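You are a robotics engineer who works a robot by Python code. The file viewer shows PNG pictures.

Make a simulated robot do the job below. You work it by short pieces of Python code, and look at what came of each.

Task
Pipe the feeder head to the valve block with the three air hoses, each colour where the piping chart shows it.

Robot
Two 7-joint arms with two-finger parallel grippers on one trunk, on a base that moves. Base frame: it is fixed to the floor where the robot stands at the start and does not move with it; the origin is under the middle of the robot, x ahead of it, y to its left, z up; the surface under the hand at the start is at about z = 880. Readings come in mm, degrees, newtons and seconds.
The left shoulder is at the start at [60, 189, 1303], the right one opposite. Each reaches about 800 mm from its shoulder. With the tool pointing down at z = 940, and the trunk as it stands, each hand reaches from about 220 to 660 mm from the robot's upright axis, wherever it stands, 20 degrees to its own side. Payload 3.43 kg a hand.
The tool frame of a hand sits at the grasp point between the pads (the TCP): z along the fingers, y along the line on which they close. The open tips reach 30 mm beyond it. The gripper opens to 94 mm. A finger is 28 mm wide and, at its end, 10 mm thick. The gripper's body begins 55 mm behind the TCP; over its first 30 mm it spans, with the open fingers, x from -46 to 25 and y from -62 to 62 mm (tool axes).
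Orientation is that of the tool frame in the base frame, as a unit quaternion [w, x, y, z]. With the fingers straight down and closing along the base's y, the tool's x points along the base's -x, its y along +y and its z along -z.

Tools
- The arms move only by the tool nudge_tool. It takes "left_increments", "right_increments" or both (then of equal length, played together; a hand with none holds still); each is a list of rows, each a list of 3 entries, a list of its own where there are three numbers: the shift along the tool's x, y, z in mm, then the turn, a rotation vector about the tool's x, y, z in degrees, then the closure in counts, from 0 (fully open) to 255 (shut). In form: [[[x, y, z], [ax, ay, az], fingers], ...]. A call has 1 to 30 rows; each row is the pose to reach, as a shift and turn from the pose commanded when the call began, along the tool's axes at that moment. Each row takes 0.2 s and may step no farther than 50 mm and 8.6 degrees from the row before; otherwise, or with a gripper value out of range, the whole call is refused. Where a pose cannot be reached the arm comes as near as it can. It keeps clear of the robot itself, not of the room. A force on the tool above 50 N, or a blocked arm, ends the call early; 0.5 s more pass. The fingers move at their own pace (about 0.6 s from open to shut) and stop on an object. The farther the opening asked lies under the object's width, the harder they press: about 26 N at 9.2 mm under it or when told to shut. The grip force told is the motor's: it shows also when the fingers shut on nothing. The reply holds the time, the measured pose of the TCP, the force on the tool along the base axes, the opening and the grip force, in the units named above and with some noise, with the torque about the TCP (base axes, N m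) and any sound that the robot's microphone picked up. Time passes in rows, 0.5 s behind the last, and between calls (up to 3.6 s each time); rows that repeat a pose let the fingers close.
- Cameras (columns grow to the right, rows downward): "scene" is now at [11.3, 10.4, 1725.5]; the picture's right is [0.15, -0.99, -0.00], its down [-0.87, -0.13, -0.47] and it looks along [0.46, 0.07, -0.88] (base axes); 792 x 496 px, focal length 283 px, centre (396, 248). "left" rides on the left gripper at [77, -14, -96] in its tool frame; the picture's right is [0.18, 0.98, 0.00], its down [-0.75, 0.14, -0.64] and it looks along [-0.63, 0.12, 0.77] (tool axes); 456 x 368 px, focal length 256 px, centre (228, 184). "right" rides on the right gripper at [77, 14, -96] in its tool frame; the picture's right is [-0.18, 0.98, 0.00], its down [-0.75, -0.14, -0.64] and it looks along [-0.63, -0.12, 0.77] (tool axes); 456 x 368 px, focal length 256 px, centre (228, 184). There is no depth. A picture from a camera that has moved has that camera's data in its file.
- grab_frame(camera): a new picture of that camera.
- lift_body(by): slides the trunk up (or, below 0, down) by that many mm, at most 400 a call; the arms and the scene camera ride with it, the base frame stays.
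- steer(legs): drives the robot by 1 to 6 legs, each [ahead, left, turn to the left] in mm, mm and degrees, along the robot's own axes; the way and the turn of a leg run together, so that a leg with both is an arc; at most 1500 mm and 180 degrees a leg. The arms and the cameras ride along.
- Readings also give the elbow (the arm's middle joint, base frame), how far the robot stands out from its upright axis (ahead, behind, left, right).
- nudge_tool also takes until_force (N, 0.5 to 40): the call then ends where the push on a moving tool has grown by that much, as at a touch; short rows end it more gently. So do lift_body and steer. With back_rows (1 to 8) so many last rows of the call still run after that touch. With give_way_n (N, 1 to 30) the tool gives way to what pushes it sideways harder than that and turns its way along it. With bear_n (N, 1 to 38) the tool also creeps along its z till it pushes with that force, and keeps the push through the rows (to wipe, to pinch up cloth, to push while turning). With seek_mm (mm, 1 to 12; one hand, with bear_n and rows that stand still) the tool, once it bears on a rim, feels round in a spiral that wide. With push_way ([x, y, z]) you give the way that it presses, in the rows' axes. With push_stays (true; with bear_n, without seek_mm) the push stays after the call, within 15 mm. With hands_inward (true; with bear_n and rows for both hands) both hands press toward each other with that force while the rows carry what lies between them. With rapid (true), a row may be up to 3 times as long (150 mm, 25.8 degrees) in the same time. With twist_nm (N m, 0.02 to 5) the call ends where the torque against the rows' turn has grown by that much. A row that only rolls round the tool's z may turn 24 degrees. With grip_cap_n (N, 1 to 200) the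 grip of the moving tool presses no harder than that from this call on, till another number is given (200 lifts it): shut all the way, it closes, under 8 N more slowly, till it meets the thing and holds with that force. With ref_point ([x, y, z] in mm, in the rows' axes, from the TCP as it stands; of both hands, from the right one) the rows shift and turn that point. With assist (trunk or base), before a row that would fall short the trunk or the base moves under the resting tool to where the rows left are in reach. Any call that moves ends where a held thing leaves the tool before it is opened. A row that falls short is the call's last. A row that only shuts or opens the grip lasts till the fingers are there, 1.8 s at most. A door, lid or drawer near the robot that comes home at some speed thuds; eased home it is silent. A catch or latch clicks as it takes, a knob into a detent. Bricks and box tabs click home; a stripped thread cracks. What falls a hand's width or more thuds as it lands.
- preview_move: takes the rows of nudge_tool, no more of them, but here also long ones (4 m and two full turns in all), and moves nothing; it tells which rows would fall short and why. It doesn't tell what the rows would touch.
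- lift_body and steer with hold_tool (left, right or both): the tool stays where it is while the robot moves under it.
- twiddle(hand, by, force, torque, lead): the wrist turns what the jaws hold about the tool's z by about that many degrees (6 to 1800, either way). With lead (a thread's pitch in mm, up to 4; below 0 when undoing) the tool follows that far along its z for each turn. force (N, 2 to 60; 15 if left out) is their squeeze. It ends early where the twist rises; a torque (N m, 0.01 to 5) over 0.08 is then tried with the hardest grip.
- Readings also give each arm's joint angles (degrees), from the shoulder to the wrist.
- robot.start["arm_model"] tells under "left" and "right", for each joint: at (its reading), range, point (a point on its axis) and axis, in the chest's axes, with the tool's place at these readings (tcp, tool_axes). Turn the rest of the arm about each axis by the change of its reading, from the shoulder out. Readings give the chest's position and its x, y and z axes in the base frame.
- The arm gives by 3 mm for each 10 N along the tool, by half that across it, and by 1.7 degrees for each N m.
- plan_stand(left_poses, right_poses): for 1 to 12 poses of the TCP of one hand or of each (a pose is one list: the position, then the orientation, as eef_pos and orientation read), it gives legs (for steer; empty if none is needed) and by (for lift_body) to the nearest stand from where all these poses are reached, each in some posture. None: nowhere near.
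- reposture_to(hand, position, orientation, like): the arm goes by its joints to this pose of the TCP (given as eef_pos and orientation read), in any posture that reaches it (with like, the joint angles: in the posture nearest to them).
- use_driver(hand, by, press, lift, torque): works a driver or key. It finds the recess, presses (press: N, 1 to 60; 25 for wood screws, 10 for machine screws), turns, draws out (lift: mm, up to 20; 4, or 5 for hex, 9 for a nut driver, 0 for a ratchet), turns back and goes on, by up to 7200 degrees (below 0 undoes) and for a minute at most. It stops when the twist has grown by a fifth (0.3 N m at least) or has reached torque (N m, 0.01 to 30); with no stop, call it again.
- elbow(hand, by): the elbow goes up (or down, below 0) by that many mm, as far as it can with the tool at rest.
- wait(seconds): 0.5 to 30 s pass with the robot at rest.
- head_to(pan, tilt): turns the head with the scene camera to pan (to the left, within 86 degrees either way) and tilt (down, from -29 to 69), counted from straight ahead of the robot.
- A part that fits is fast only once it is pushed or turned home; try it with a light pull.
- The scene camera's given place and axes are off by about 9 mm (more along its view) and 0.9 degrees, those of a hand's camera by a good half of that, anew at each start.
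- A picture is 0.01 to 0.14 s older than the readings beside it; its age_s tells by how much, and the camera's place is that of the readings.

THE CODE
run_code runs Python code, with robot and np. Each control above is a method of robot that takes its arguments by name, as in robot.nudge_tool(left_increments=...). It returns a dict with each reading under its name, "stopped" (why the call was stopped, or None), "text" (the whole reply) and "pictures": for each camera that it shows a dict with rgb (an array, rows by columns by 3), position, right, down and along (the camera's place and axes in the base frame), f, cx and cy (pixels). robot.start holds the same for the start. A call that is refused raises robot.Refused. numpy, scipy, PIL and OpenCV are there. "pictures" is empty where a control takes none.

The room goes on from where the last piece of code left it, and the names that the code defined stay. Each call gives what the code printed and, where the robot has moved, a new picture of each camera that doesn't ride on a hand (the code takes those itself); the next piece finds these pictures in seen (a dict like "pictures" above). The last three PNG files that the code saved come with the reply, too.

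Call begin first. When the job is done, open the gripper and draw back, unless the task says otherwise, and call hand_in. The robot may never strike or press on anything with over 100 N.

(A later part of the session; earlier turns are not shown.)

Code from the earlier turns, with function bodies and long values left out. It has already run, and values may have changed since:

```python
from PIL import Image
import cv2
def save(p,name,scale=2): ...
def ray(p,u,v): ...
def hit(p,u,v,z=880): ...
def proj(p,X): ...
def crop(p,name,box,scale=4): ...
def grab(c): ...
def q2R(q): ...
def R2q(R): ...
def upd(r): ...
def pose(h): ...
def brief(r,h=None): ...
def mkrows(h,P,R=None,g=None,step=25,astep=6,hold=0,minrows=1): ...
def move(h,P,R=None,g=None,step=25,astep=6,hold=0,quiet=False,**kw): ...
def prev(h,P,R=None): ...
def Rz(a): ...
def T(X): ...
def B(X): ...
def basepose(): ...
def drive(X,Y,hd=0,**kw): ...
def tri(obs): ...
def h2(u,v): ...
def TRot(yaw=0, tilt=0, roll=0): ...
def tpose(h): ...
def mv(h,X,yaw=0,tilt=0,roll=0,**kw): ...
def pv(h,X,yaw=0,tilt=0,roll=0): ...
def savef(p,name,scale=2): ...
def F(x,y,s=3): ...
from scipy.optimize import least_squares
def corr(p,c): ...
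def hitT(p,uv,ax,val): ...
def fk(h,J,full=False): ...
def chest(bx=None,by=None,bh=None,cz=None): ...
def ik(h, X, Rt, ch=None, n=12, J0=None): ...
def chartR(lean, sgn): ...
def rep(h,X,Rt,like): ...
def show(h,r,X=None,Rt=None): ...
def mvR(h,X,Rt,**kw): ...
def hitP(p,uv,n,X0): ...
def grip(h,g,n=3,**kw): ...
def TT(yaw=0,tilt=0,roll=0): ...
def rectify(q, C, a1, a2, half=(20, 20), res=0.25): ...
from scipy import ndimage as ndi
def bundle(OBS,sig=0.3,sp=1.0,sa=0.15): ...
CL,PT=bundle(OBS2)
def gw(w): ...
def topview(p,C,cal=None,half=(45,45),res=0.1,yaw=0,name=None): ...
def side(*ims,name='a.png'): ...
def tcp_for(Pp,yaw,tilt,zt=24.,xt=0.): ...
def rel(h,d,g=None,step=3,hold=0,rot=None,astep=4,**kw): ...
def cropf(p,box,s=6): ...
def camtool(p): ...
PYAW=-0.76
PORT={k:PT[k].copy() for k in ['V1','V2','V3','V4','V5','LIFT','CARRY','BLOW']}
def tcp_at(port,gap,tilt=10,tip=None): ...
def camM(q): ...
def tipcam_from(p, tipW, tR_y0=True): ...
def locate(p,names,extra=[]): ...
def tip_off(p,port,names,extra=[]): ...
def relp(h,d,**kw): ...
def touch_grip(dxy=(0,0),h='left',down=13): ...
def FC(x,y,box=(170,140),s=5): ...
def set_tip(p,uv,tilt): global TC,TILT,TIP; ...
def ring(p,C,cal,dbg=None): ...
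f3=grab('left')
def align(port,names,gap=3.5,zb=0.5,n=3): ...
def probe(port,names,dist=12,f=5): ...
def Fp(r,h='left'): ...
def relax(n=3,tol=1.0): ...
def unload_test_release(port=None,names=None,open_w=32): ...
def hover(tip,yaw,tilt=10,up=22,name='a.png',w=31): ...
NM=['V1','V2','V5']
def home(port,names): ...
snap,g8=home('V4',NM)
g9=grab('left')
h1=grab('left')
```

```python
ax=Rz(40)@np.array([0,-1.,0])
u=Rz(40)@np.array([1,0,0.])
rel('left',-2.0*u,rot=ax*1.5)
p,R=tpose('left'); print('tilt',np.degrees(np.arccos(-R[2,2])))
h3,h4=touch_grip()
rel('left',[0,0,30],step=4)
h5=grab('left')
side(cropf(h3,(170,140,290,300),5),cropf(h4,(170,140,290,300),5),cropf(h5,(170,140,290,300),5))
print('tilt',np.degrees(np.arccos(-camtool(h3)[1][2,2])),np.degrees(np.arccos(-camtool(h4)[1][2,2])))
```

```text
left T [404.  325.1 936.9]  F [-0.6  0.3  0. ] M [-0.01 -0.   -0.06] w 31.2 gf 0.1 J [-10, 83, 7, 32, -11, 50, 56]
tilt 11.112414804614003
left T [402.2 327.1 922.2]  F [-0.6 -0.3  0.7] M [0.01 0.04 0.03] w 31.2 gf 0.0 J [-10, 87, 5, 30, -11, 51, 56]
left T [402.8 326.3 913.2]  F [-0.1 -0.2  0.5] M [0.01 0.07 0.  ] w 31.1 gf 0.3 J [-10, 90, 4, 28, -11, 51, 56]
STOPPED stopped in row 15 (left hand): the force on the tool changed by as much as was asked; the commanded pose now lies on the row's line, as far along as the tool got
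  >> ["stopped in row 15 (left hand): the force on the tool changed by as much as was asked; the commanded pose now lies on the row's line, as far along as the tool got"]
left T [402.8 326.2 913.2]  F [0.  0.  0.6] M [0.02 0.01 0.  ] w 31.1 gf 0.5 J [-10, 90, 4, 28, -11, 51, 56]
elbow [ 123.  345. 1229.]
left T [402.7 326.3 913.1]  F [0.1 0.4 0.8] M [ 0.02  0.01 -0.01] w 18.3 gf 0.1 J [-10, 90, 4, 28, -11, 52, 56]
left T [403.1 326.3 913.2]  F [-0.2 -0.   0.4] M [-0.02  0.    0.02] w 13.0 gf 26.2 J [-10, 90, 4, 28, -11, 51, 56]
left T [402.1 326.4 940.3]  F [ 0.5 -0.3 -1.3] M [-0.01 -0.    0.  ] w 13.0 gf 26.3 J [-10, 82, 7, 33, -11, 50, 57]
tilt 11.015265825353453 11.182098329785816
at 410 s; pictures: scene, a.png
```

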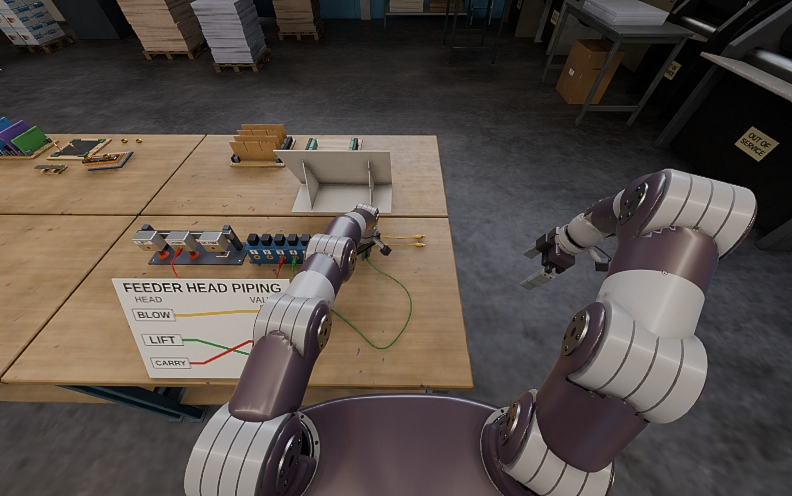

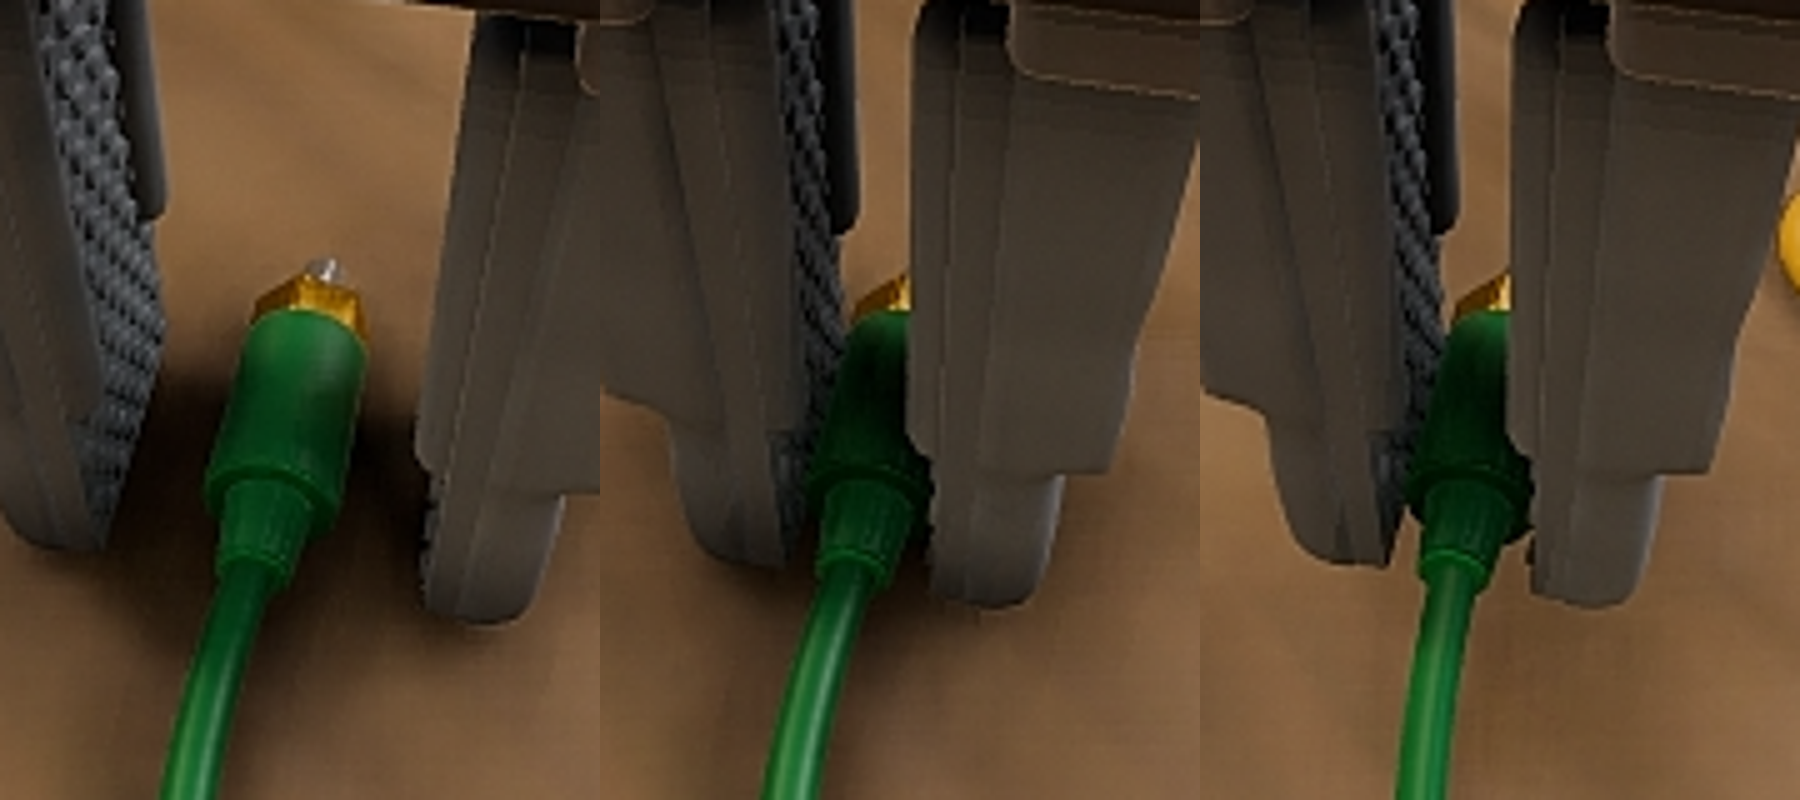

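```python
set_tip(h3,FC(324,263),11)
mv('right',[230,-150,1240],yaw=60,tilt=20)
r=mv('left',[365,350,1100],20,11,step=10,astep=3,until_force=3)
if not r['stopped']: r=mv('left',[335,450,1215],PYAW,11,step=10,astep=3,until_force=3)
if not r['stopped']: r=mv('left',[325,580,1215],PYAW,11,step=10,astep=3,until_force=3)
h6=grab('left'); savef(h6,'a.png',2)
```

```text
tool z 913.1 expected 911.8 tip [428.8 347.5 890. ] TIP [-28.6   0.   29.2] TC [ -4.7  -5.3 155.4]
right T [ 222.5 -141.3 1181. ] err [ -7.5   8.7 -59. ] aerr [-0.2 -0.1  4.8] F [0.1 0.4 0.1] w 94.3 gf 0.1 J [32, 26, 16, 87, 24, 55, -111]
  >> ['right hand out of reach, approached as far as the arm can: row 3 (row 3: joint 6 at its end (1 is at the shoulder); short by 10.0 mm and 1.0 degrees)']
left T [ 364.4  349.7 1100.5] err [-0.6 -0.3  0.5] aerr [0.1 0.2 0.3] F [0.6 0.3 0.2] w 13.0 gf 25.8 J [-8, 47, 18, 61, -7, 45, 32]
left T [ 334.8  451.3 1215.4] err [-0.2  1.3  0.4] aerr [-0.1 -0.2 -0. ] F [ 0.5 -0.4 -0.1] w 13.0 gf 25.5 J [6, 32, 15, 68, 2, 54, -8]
left T [ 322.8  579.7 1214.2] err [-2.2 -0.3 -0.8] aerr [ 0.1 -0.4 -0.1] F [ 0.6 -0.  -0.2] w 13.0 gf 26.1 J [21, 40, 4, 70, 5, 56, -25]
at 433 s; pictures: scene, a.png
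```

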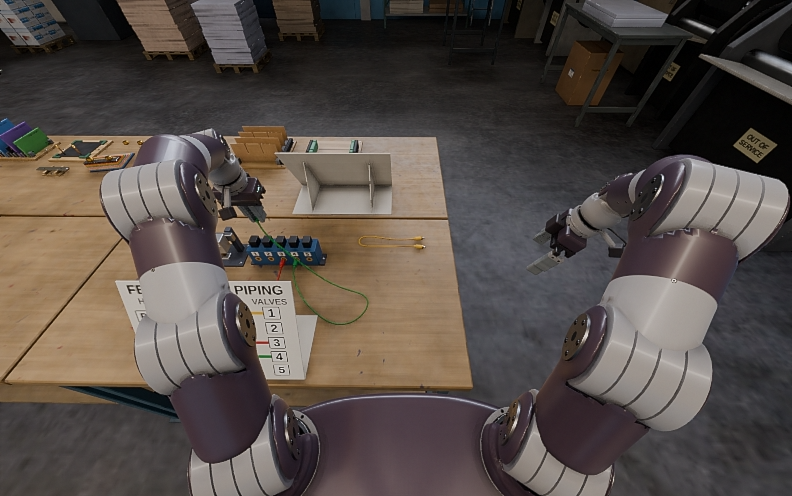

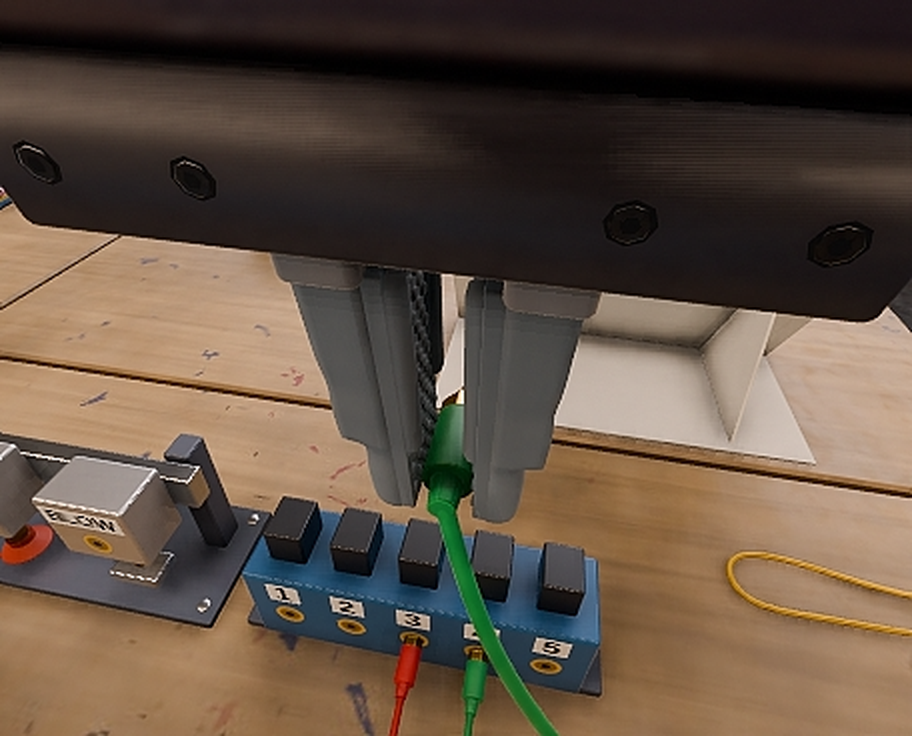

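```python
mv('right',[150,-250,1170],yaw=20,tilt=15)
mv('left',[325,580,1190],PYAW,11,step=10)
r=drive(-235,560,hold_tool='left'); show('left',r)
if not r['stopped']: r=mv('left',[330,850,1180],PYAW,11,step=8,until_force=2.5)
h7=grab('left'); savef(h7,'a.png',2)
```

```text
right T [ 148.2 -252.  1169.8] err [-1.8 -2.  -0.2] aerr [ 0.2 -0.2 -0.1] F [-0.1  0.3  0.7] w 94.3 gf 0.2 J [47, 20, 19, 95, 21, 42, -82]
left T [ 328.   581.9 1189.6] err [ 3.   1.9 -0.4] aerr [ 0.1  0.2 -0. ] F [-0.4 -0.  -0.7] w 13.0 gf 26.0 J [21, 43, 4, 69, 5, 54, -25]
base [-2.359e+02  5.627e+02 -1.000e-01] None [596.0, 254.0, 271.0, 536.0]
left T [ 327.4  578.2 1189.6]  F [ 0.2  0.8 -0.2] M [ 0.01  0.   -0.03] w 13.0 gf 26.6 J [-20, 38, 8, 73, -4, 51, 21]
left T [ 330.1  850.9 1180.8] err [0.1 0.9 0.8] aerr [ 0.3 -0.1  0. ] F [-0.3  0.  -0.6] w 13.0 gf 26.0 J [13, 34, 11, 78, 3, 46, -15]
at 456 s; pictures: scene, a.png
```

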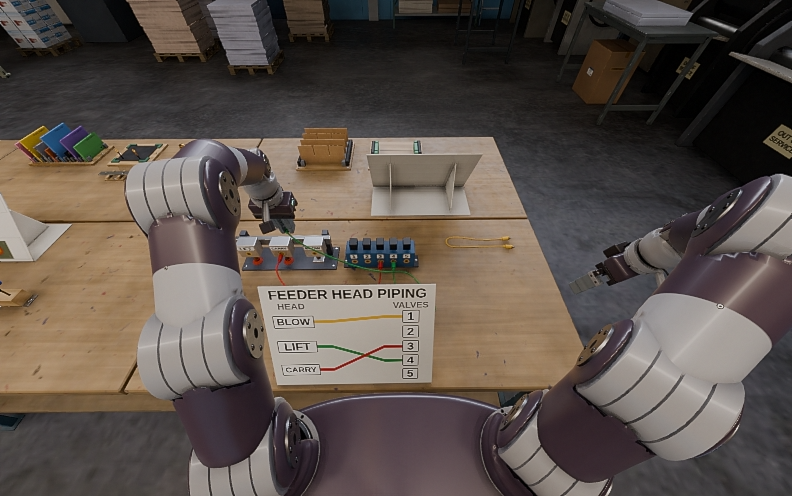

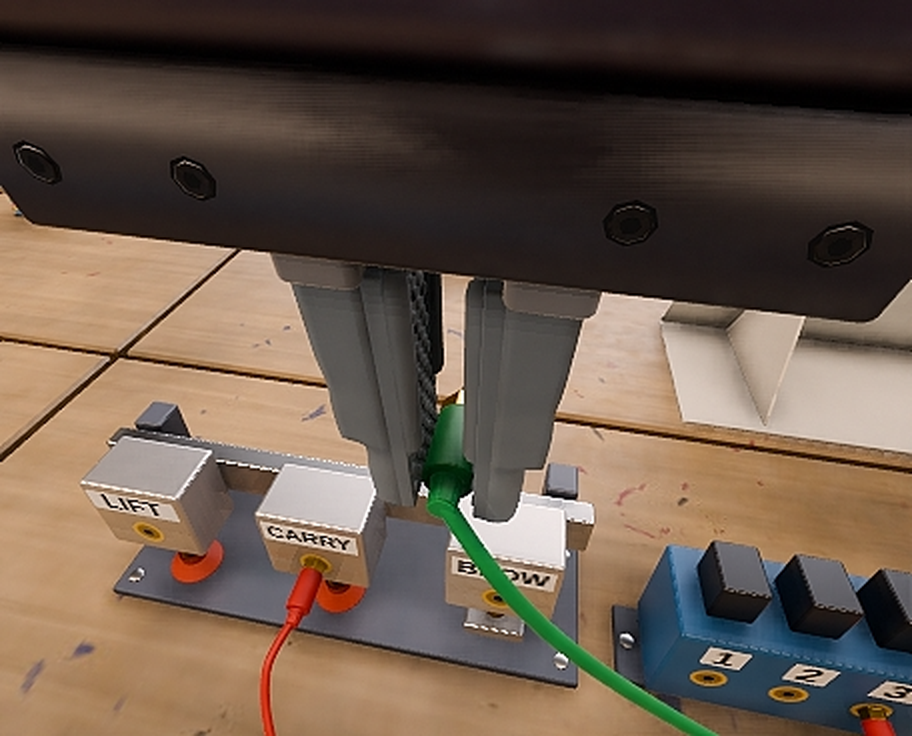

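```python
mv('right',[260,220,1150],yaw=55,tilt=20)
mv('right',[285,340,1080],yaw=82,tilt=22)
e5=grab('right'); savef(e5,'a.png',3)
```

```text
right T [ 261.3  220.1 1148.7] err [ 1.3  0.1 -1.3] aerr [0.  0.1 0. ] F [ 0.1 -0.2 -0.5] w 94.3 gf 0.1 J [28, 30, 18, 84, 27, 49, -101]
right T [ 284.   338.8 1081.1] err [-1.  -1.2  1.1] aerr [-0.1 -0.2  0.1] F [-0.2  0.4 -0.3] w 94.3 gf 0.1 J [13, 39, 22, 78, 30, 48, -118]
at 460 s; pictures: scene, a.png
```

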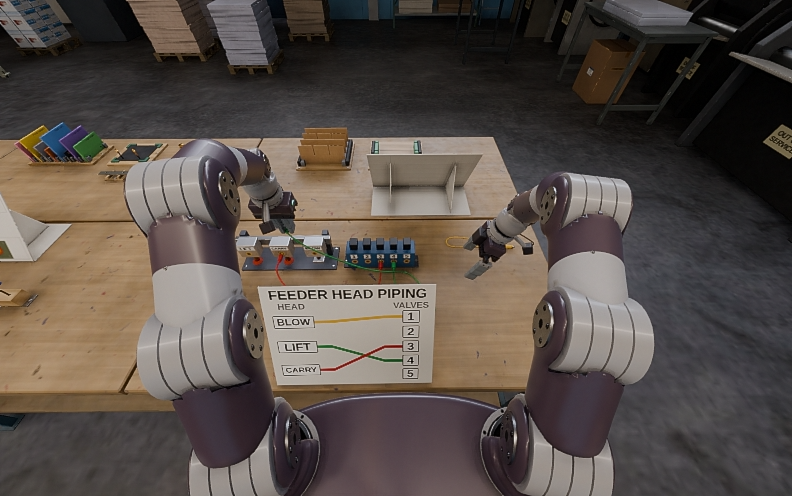

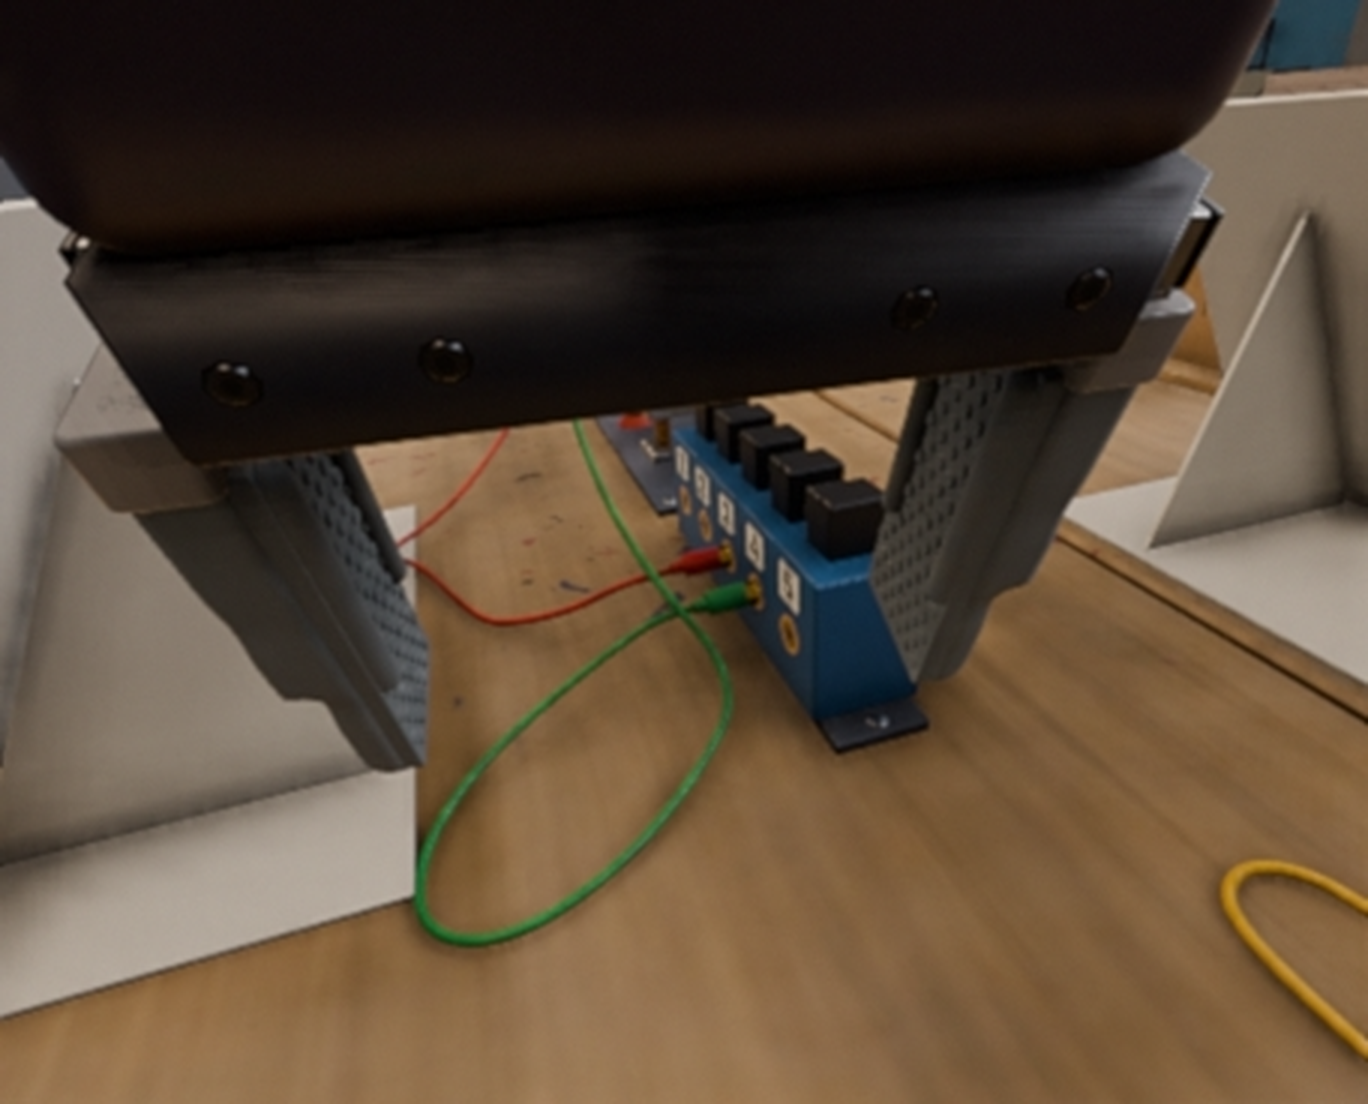

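```python
mv('right',[240,110,1110],yaw=70,tilt=18)
r=drive(-230,820,hold_tool='left'); show('left',r)
if not r['stopped']: r=mv('left',[310,980,1150],PYAW,11,step=8,until_force=2.5)
if not r['stopped']: r=mv('left',[240,1060,1060],PYAW,11,step=8,until_force=2.5)
if not r['stopped']: r=mv('left',[240,1070,975],PYAW,11,step=8,until_force=2.5)
mv('right',[285,350,1080],yaw=85,tilt=25)
e6=grab('right'); savef(e6,'a.png',3)
h8=grab('left'); savef(h8,'b.png',2)
```

```text
right T [ 246.2  149.2 1103.8] err [ 6.2 39.2 -6.2] aerr [ 0.8 -0.3  1.9] F [ 0.1 -0.3  0.8] w 94.3 gf 0.0 J [35, 48, 5, 79, 22, 56, -121]
  >> ['right hand out of reach, approached as far as the arm can: row 9 (row 9: joint 6 at its end (1 is at the shoulder); short by 18.0 mm and 1.0 degrees)']
base [-2.275e+02  8.199e+02 -5.000e-01] None [590.0, 256.0, 270.0, 534.0]
left T [ 329.8  851.3 1180.6]  F [-0.4  1.1 -0.1] M [-0.03 -0.02  0.01] w 13.0 gf 25.9 J [-18, 36, 11, 75, -4, 48, 21]
left T [ 309.2  980.7 1150.7] err [-0.8  0.7  0.7] aerr [-0.  -0.1  0.2] F [ 0.4  0.3 -1.3] w 13.0 gf 26.5 J [-3, 28, 17, 88, -1, 36, 4]
left T [ 241.3 1059.4 1057.5] err [ 1.3 -0.6 -2.5] aerr [-0.  -0.1  0.2] F [ 0.3  0.7 -0.5] w 13.0 gf 26.1 J [8, 26, 29, 99, 7, 15, -15]
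left T [ 239.4 1070.   975.5] err [-0.6 -0.   0.5] aerr [-0.  -0.1  0.2] F [-0.1 -0.8  0. ] w 13.0 gf 25.9 J [10, 35, 37, 90, 18, 7, -28]
right T [ 254.8  410.  1103.7] err [-30.2  60.   23.7] aerr [ -6.    1.2 -13. ] F [ 0.3  0.9 -0.4] w 94.3 gf 0.0 J [35, 48, 5, 79, 22, 56, -121]
  >> ['right hand out of reach, approached as far as the arm can: row 1 (row 1: joint 6 at its end (1 is at the shoulder); short by 24.0 mm and 5.0 degrees)']
at 484 s; pictures: scene, a.png, b.png
```

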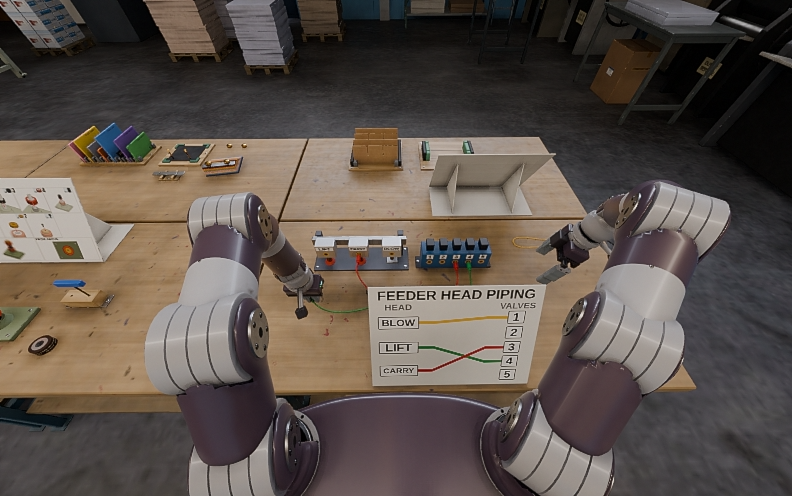

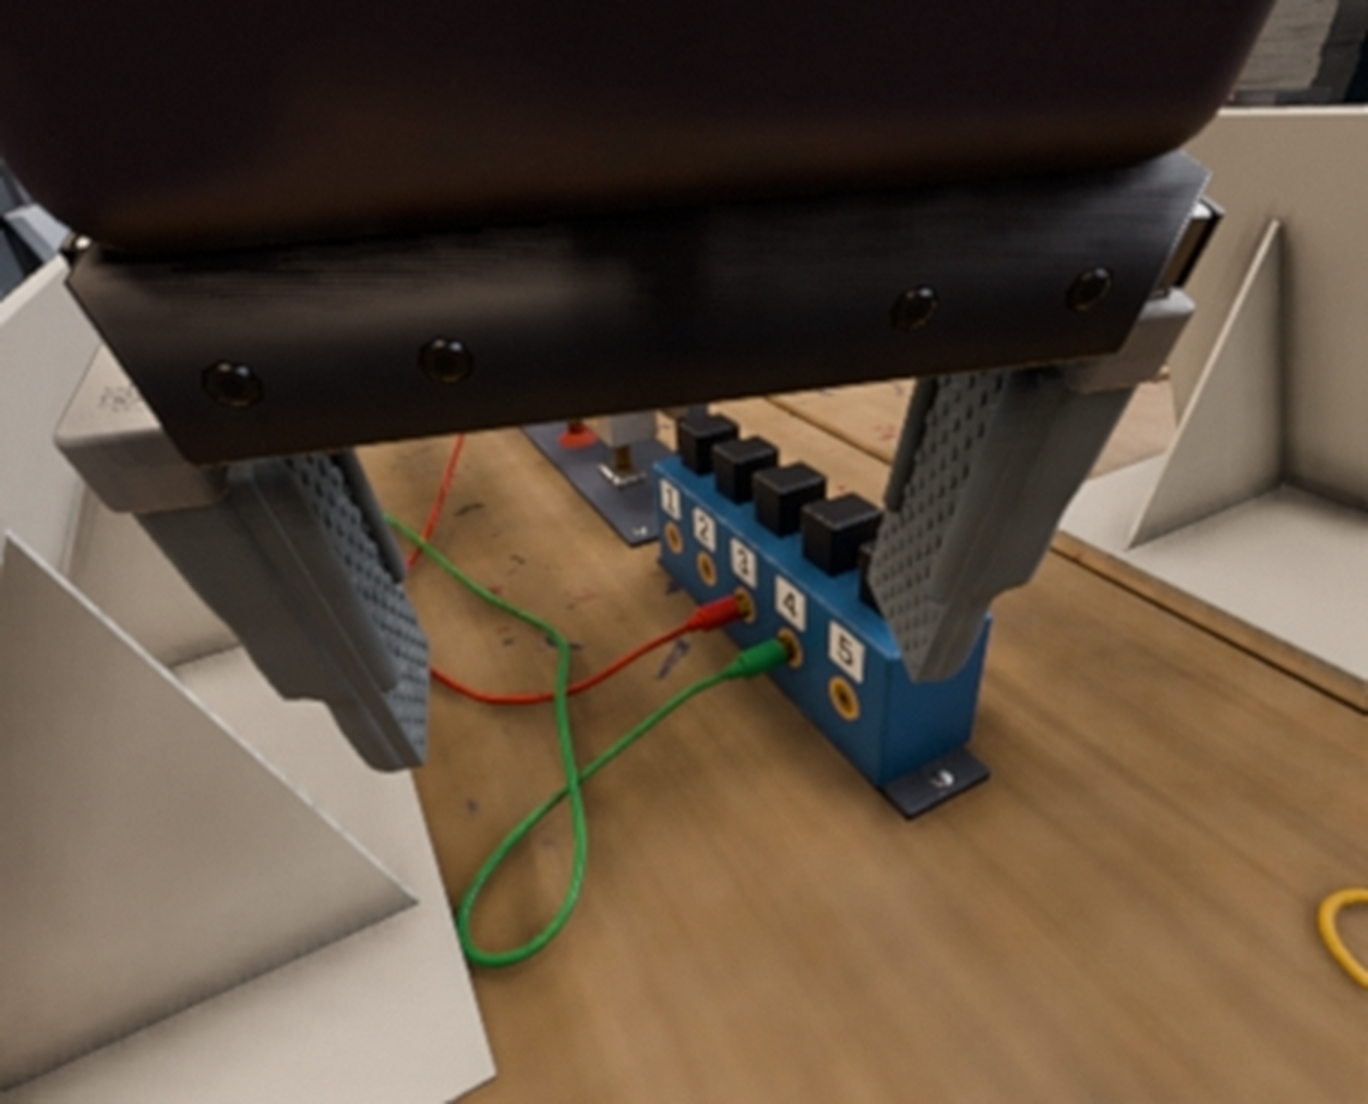

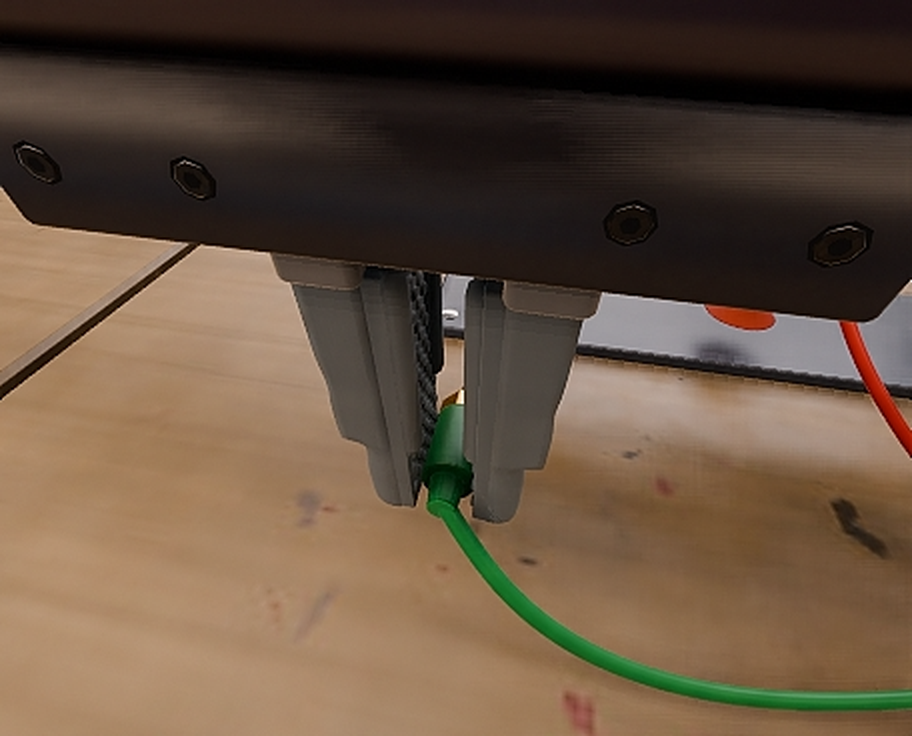

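```python
def ring_edges(p,C,cal=None,R0=9.75,show=None):
    q=corr(p,CL); im,s,t=rectify(q,C,(0,-1,0),(0,0,-1),(17,17),0.125)
    f=im.astype(float)+4; y=(f[...,0]-f[...,2])/(f[...,0]+f[...,2]); gr=f[...,1]/f[...,0]
    ang=np.radians(np.arange(0,360,4)); ca,sa=np.cos(ang),np.sin(ang)
    def samp(A,x,z): return ndi.map_coordinates(A,[(z+17)/0.125,(x+17)/0.125],order=1,mode='nearest')
    def good(cx,cz):
        yi=samp(y,cx+(R0-1.2)*ca,cz+(R0-1.2)*sa); yo=samp(y,cx+(R0+1.4)*ca,cz+(R0+1.4)*sa)
        gi=samp(gr,cx+(R0-1.2)*ca,cz+(R0-1.2)*sa)
        return (yi>0.5)&(yo<0.42)&(gi>0.55)&(gi<0.95),yi,yo
    best=max(((np.sum((lambda g,a,b:g*np.minimum(a-b,0.5))(*good(cx,cz))),cx,cz) for cx in np.arange(-4,4.1,.4) for cz in np.arange(-4,4.1,.4)))
    c=np.array(best[1:]); 
    for it in range(2):
        g,yi,yo=good(*c); pts=[]
        rr=np.arange(R0-1.2,R0+1.41,0.05)
        for k in np.nonzero(g)[0]:
            pr=samp(y,c[0]+rr*ca[k],c[1]+rr*sa[k]); th=max((yi[k]+yo[k])/2,0.36); j=np.argmax(pr<th); pts.append(c+rr[j]*np.array([ca[k],sa[k]]))
        if len(pts)<15: return None
        pts=np.array(pts)
        so=least_squares(lambda x:np.append(np.hypot(*(pts-x[:2]).T)-x[2],(x[2]-R0)*3),[*c,R0],loss='cauchy',f_scale=0.25); c=so.x[:2]
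    if show is not None:
        I=im.copy()
        for x,z in pts: cv2.circle(I,(int((x+17)*8),int((z+17)*8)),1,(0,255,255),-1)
        cv2.circle(I,(int((c[0]+17)*8),int((c[1]+17)*8)),int(so.x[2]*8),(255,0,255),1); show.append(Image.fromarray(I).resize((546,546)))
    X=np.array(C,float)+np.array([0,-c[0],-c[1]])
    return X,proj(q,B(X)),len(pts),so.x.round(2)
def tip_off2(p,port,full,part,name=None):
    ex=[]; sh=[]
    for n in part:
        o=ring_edges(p,PORT[n],show=sh)
        if o: ex.append((PORT[n],o[1])); print(' part',n,o[2],o[3])
    if name and sh: side(*sh,name=name)
    return tip_off(p,port,full,ex)
print('check on old picture'); tip_off2(f3,'CARRY',[],['LIFT','BLOW']); tip_off2(f3,'CARRY',[],['CARRY','BLOW'])
r=mv('left',tcp_at('LIFT',14,11)+[-30,0,0],PYAW,11,step=8,until_force=2.5)
r=mv('left',tcp_at('LIFT',12,11),PYAW,11,step=5,until_force=2.5)
k1=grab('left'); savef(k1,'a.png',3)
d,q=tip_off2(k1,'LIFT',[],['LIFT','CARRY'],'b.png')
side(cropf(h5,(170,140,290,300)),cropf(k1,(170,140,290,300)),name='c.png')
```

```text
check on old picture
 part LIFT 90 [0.87 0.46 9.76]
 part BLOW 90 [0.29 1.29 9.81]
 shift [-0.31  0.31  1.1  -0.11 -0.02  0.11] res [ 0.03 -0.07 -0.02  0.07]
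 tip [383.8 937.5 975.2] to port (in, left, up) [11.4  1.4 -0.8]
 part CARRY 33 [0.09 0.91 9.74]
 part BLOW 90 [0.29 1.29 9.81]
 shift [ 0.11  0.1   0.85 -0.08 -0.02  0.06] res [ 0.02 -0.08 -0.02  0.08]
 tip [384.3 937.3 975. ] to port (in, left, up) [10.9  1.6 -0.5]
left T [ 318.8 1048.8  998. ] err [-0.2 -0.4  0.7] aerr [ 0.1 -0.1 -0.4] F [-0.5 -0.   0.3] w 13.0 gf 25.9 J [6, 46, 24, 79, 4, 20, -10]
left T [ 349.3 1048.5  997.5] err [-1.8 -0.7  0.2] aerr [0.  0.2 0.2] F [ 0.5 -0.4 -1.2] w 13.0 gf 25.8 J [5, 52, 20, 71, 2, 26, -8]
 part LIFT 33 [-0.34 -0.82  9.76]
 part CARRY 63 [ 0.02 -0.83  9.93]
 shift [ 0.4  -0.29 -1.08  0.01  0.02 -0.  ] res [-0.03 -0.01  0.02 -0.  ]
 tip [ 384.5 1046.5  974. ] to port (in, left, up) [12.2  2.2  0.2]
at 490 s; pictures: scene, a.png, b.png, c.png
```

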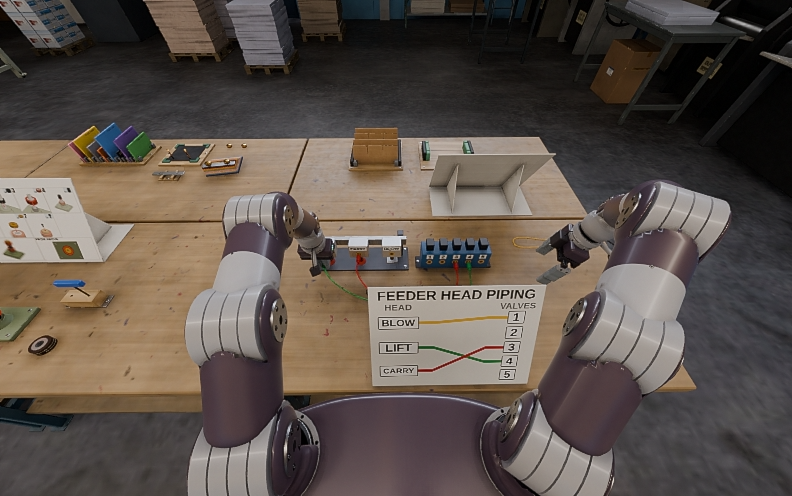

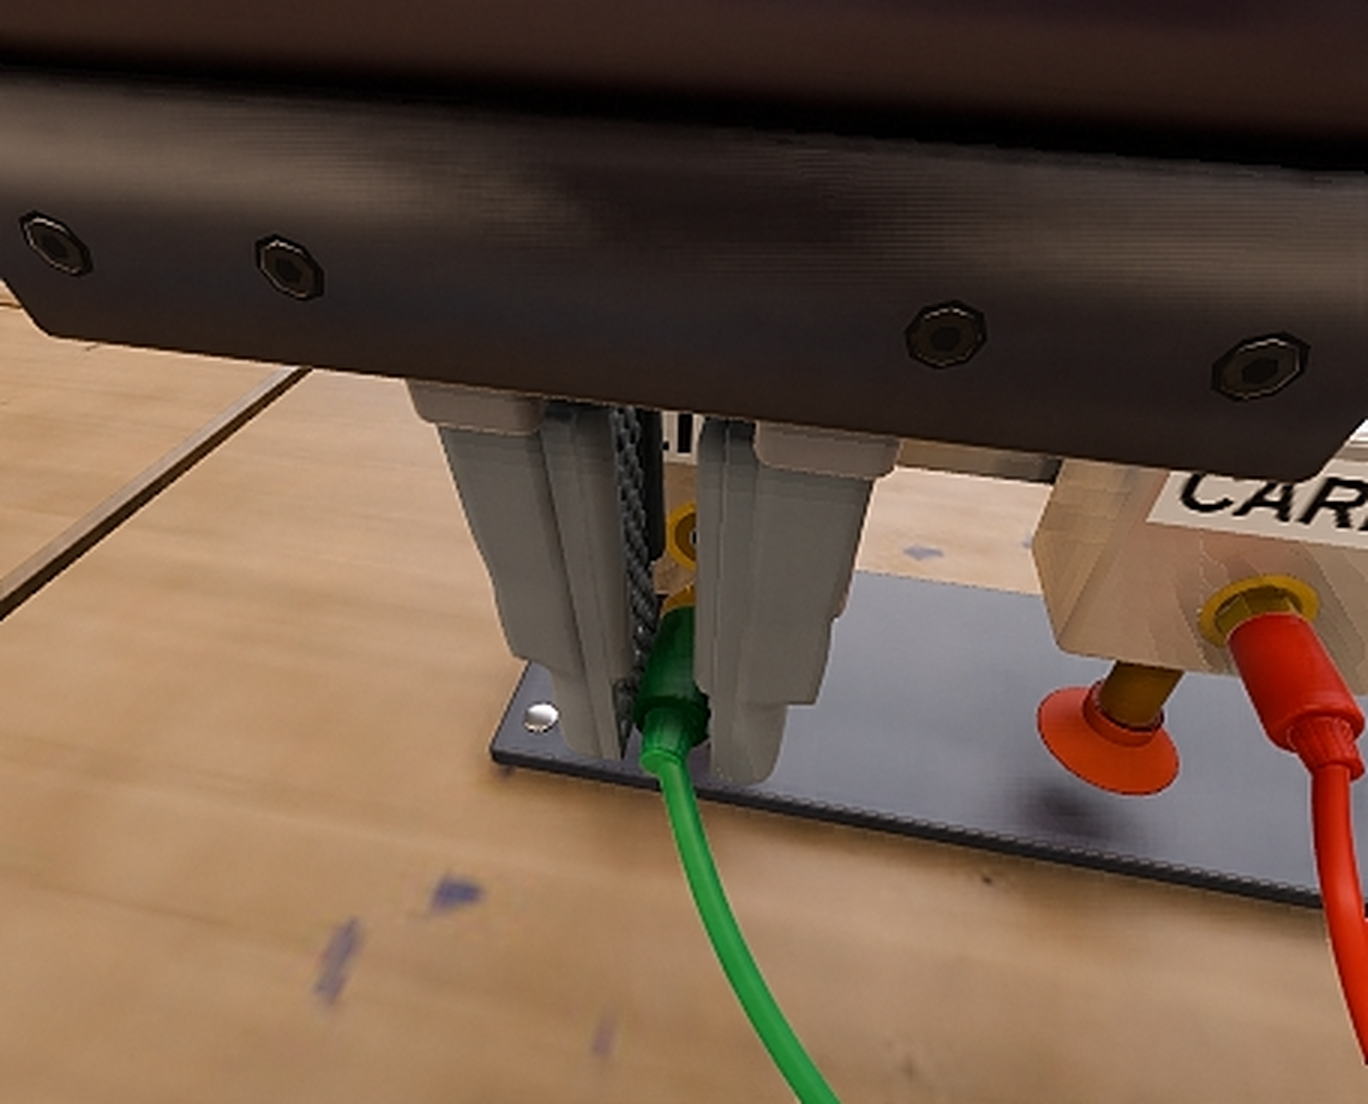

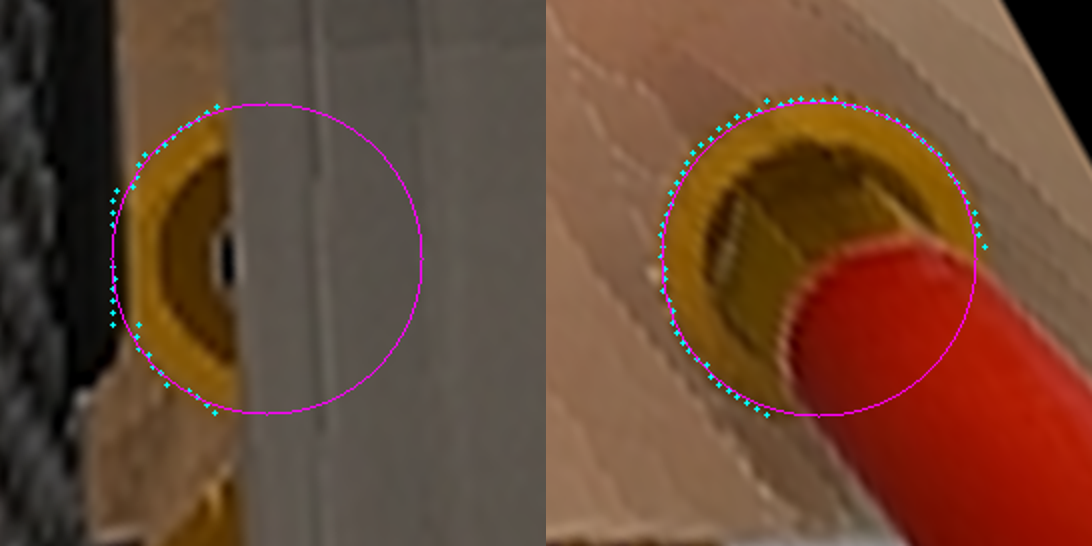

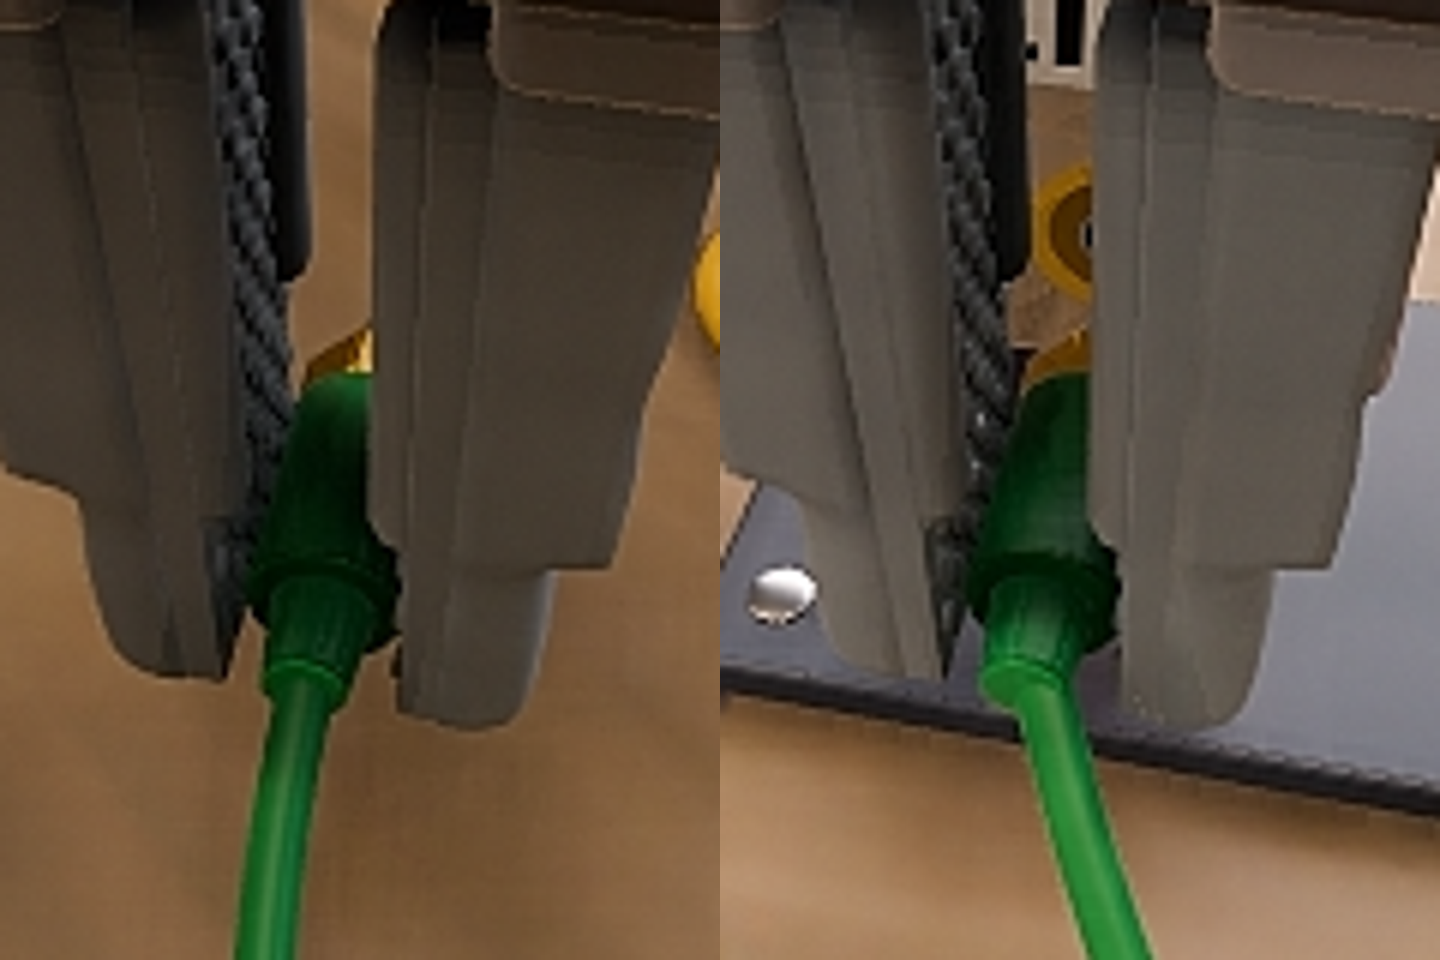

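```python
def align2(port,full,part,gap=4.5,zb=0.3,yb=0.2,n=3):
    for i in range(n+1):
        d,q=tip_off2(grab('left'),port,full,part)
        if (abs(d[1]-yb)<0.35 and abs(d[2]-zb)<0.4 and d[0]<gap+1.5) or i==n: break
        r=relp('left',[d[0]-gap,d[1]-yb,d[2]-zb],step=1.5,until_force=3)
        if r['stopped']: break
    return d
def probe2(port,full,part,dist=12,f=5):
    r=relp('left',[dist,0,0],step=0.7,until_force=f)
    p=grab('left'); d,q=tip_off2(p,port,full,part); return d,p
align2('LIFT',[],['LIFT','CARRY'])
d,k2=probe2('LIFT',[],['LIFT','CARRY'])
r=relp('left',[0.8,0,0],hold=4)
side(cropf(k1,(170,140,290,300)),cropf(k2,(170,140,290,300)))
```

```text
part LIFT 32 [-0.4  -0.72  9.76]
 part CARRY 63 [ 0.01 -0.83  9.94]
 shift [ 0.5  -0.34 -1.09  0.03  0.02 -0.02] res [-0.04  0.02  0.03 -0.02]
 tip [ 384.6 1046.5  974. ] to port (in, left, up) [12.1  2.2  0.2]
left T [ 357.6 1050.1  998. ]  F [ 0.7  0.3 -0.1] M [-0.01 -0.    0.02] w 13.0 gf 26.1 J [6, 54, 19, 69, 2, 27, -8]
 part LIFT 31 [-1.03 -0.39  9.74]
 part CARRY 64 [-0.33  0.05  9.91]
 shift [ 0.62 -0.92 -0.78 -0.09  0.01  0.06] res [-0.02 -0.11  0.01  0.09]
 tip [ 392.5 1047.5  974.4] to port (in, left, up) [ 4.2  1.1 -0.2]
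left T [ 357.9 1051.6  998.2]  F [-0.6  0.3 -0.7] M [ 0.    0.   -0.01] w 13.0 gf 26.2 J [6, 54, 19, 69, 2, 27, -8]
 part LIFT 24 [-1.12 -0.64  9.75]
 part CARRY 64 [ 0.39  0.03 10.  ]
 shift [ 1.38 -0.97 -1.61 -0.12  0.01  0.11] res [-0.04 -0.16  0.02  0.14]
 tip [ 392.5 1049.2  974.7] to port (in, left, up) [ 4.2 -0.6 -0.5]
left T [ 357.6 1052.   996.3]  F [ 0.5 -0.5  0. ] M [ 0.04 -0.01  0.03] w 13.0 gf 25.9 J [6, 54, 19, 69, 2, 27, -8]
 part LIFT 28 [-0.55  1.21  9.77]
 part CARRY 61 [ 1.17  1.99 10.06]
 shift [ 1.55 -0.4   0.01 -0.15 -0.03  0.13] res [-0.01 -0.17  0.    0.17]
 tip [ 391.8 1049.1  973.7] to port (in, left, up) [ 4.9 -0.5  0.4]
left T [ 363.3 1050.5  995.4]  F [-1.3 -1.2  1.6] M [-0.01 -0.02 -0.02] w 13.0 gf 26.4 J [6, 55, 18, 68, 2, 28, -8]
STOPPED stopped in row 12 (left hand): the force on the tool changed by as much as was asked; the commanded pose now lies on the row's line, as far along as the tool got
  >> ["stopped in row 12 (left hand): the force on the tool changed by as much as was asked; the commanded pose now lies on the row's line, as far along as the tool got"]
 part LIFT 31 [-0.57  0.41  9.76]
 part CARRY 64 [ 0.97  0.76 10.11]
 shift [ 1.4  -0.42 -0.79 -0.06 -0.01  0.07] res [-0.03 -0.08  0.02  0.07]
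 tip [ 398.6 1048.   973.7] to port (in, left, up) [-1.9  0.6  0.5]
left T [ 363.5 1050.3  995.4]  F [-2.8  1.2  2.2] M [ 0.03 -0.03  0.04] w 13.0 gf 25.7 J [5, 55, 18, 67, 2, 28, -7]
at 496 s; pictures: scene, a.png
```

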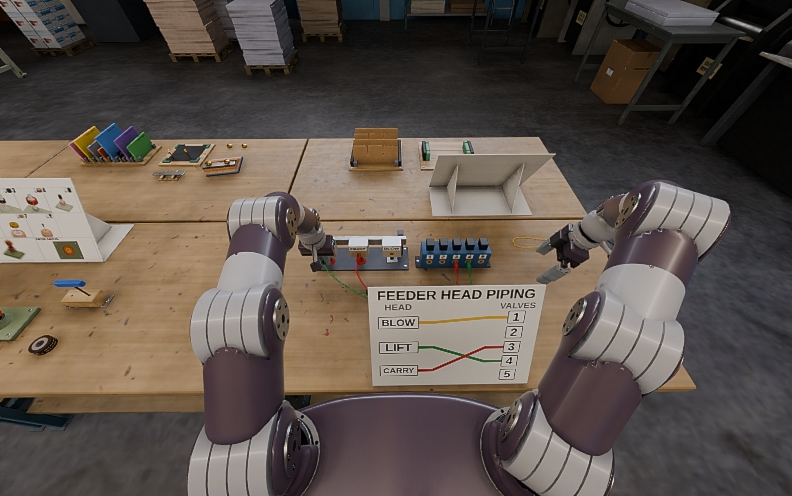

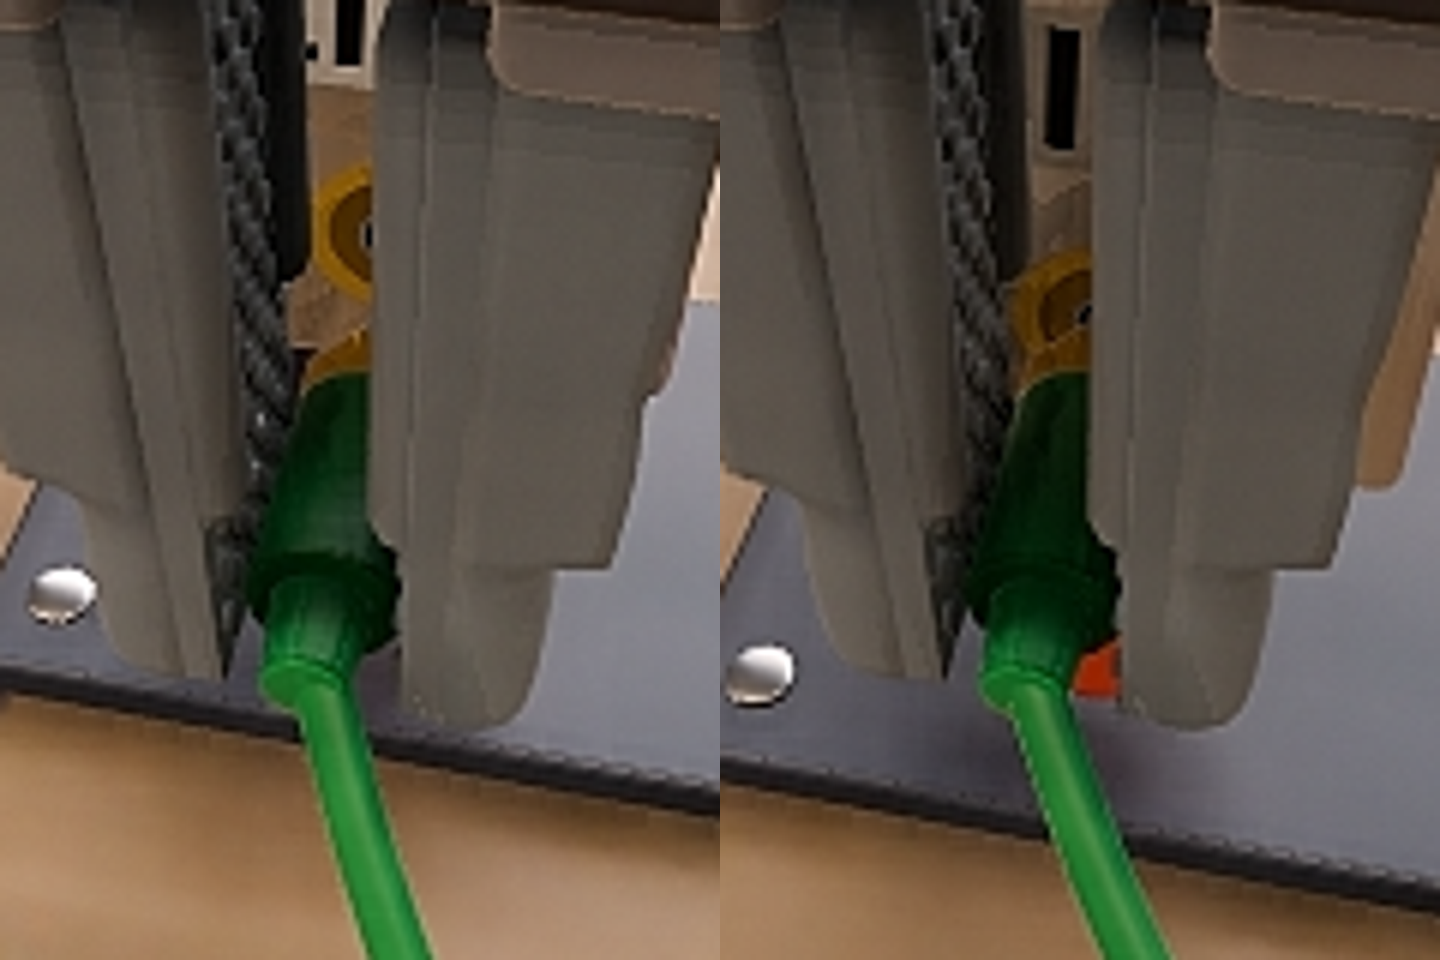

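```python
relp('left',[0,0.2,0.7],hold=3)
d,k3=probe2('LIFT',[],['LIFT','CARRY'],dist=6,f=6)
r=upd(robot.wait(seconds=0.5)); show('left',r)
side(cropf(k2,(170,140,290,300)),cropf(k3,(170,140,290,300)))
```

```text
left T [ 363.7 1050.5  995.4]  F [-3.1 -0.2  2.6] M [-0.01 -0.   -0.03] w 13.0 gf 26.6 J [6, 55, 18, 67, 2, 29, -8]
left T [ 366.  1050.2  997.4]  F [-1.9 -0.6  1.4] M [-0.06 -0.07 -0.01] w 13.0 gf 26.0 J [6, 55, 18, 67, 2, 29, -8]
STOPPED stopped in row 9 (left hand): the force on the tool changed by as much as was asked; the commanded pose now lies on the row's line, as far along as the tool got
  >> ["stopped in row 9 (left hand): the force on the tool changed by as much as was asked; the commanded pose now lies on the row's line, as far along as the tool got"]
 part LIFT 28 [-0.61  0.48  9.77]
 part CARRY 64 [ 0.34  0.89 10.08]
 shift [ 0.81 -0.5  -0.19 -0.08 -0.01  0.07] res [-0.01 -0.09  0.    0.08]
 tip [ 400.8 1048.2  973.9] to port (in, left, up) [-4.1  0.3  0.3]
left T [ 365.9 1050.3  997.4]  F [-1.5 -1.5  2. ] M [-0.1  -0.07 -0.04] w 13.0 gf 26.5 J [6, 56, 18, 66, 2, 29, -8]
at 500 s; pictures: scene, a.png
```

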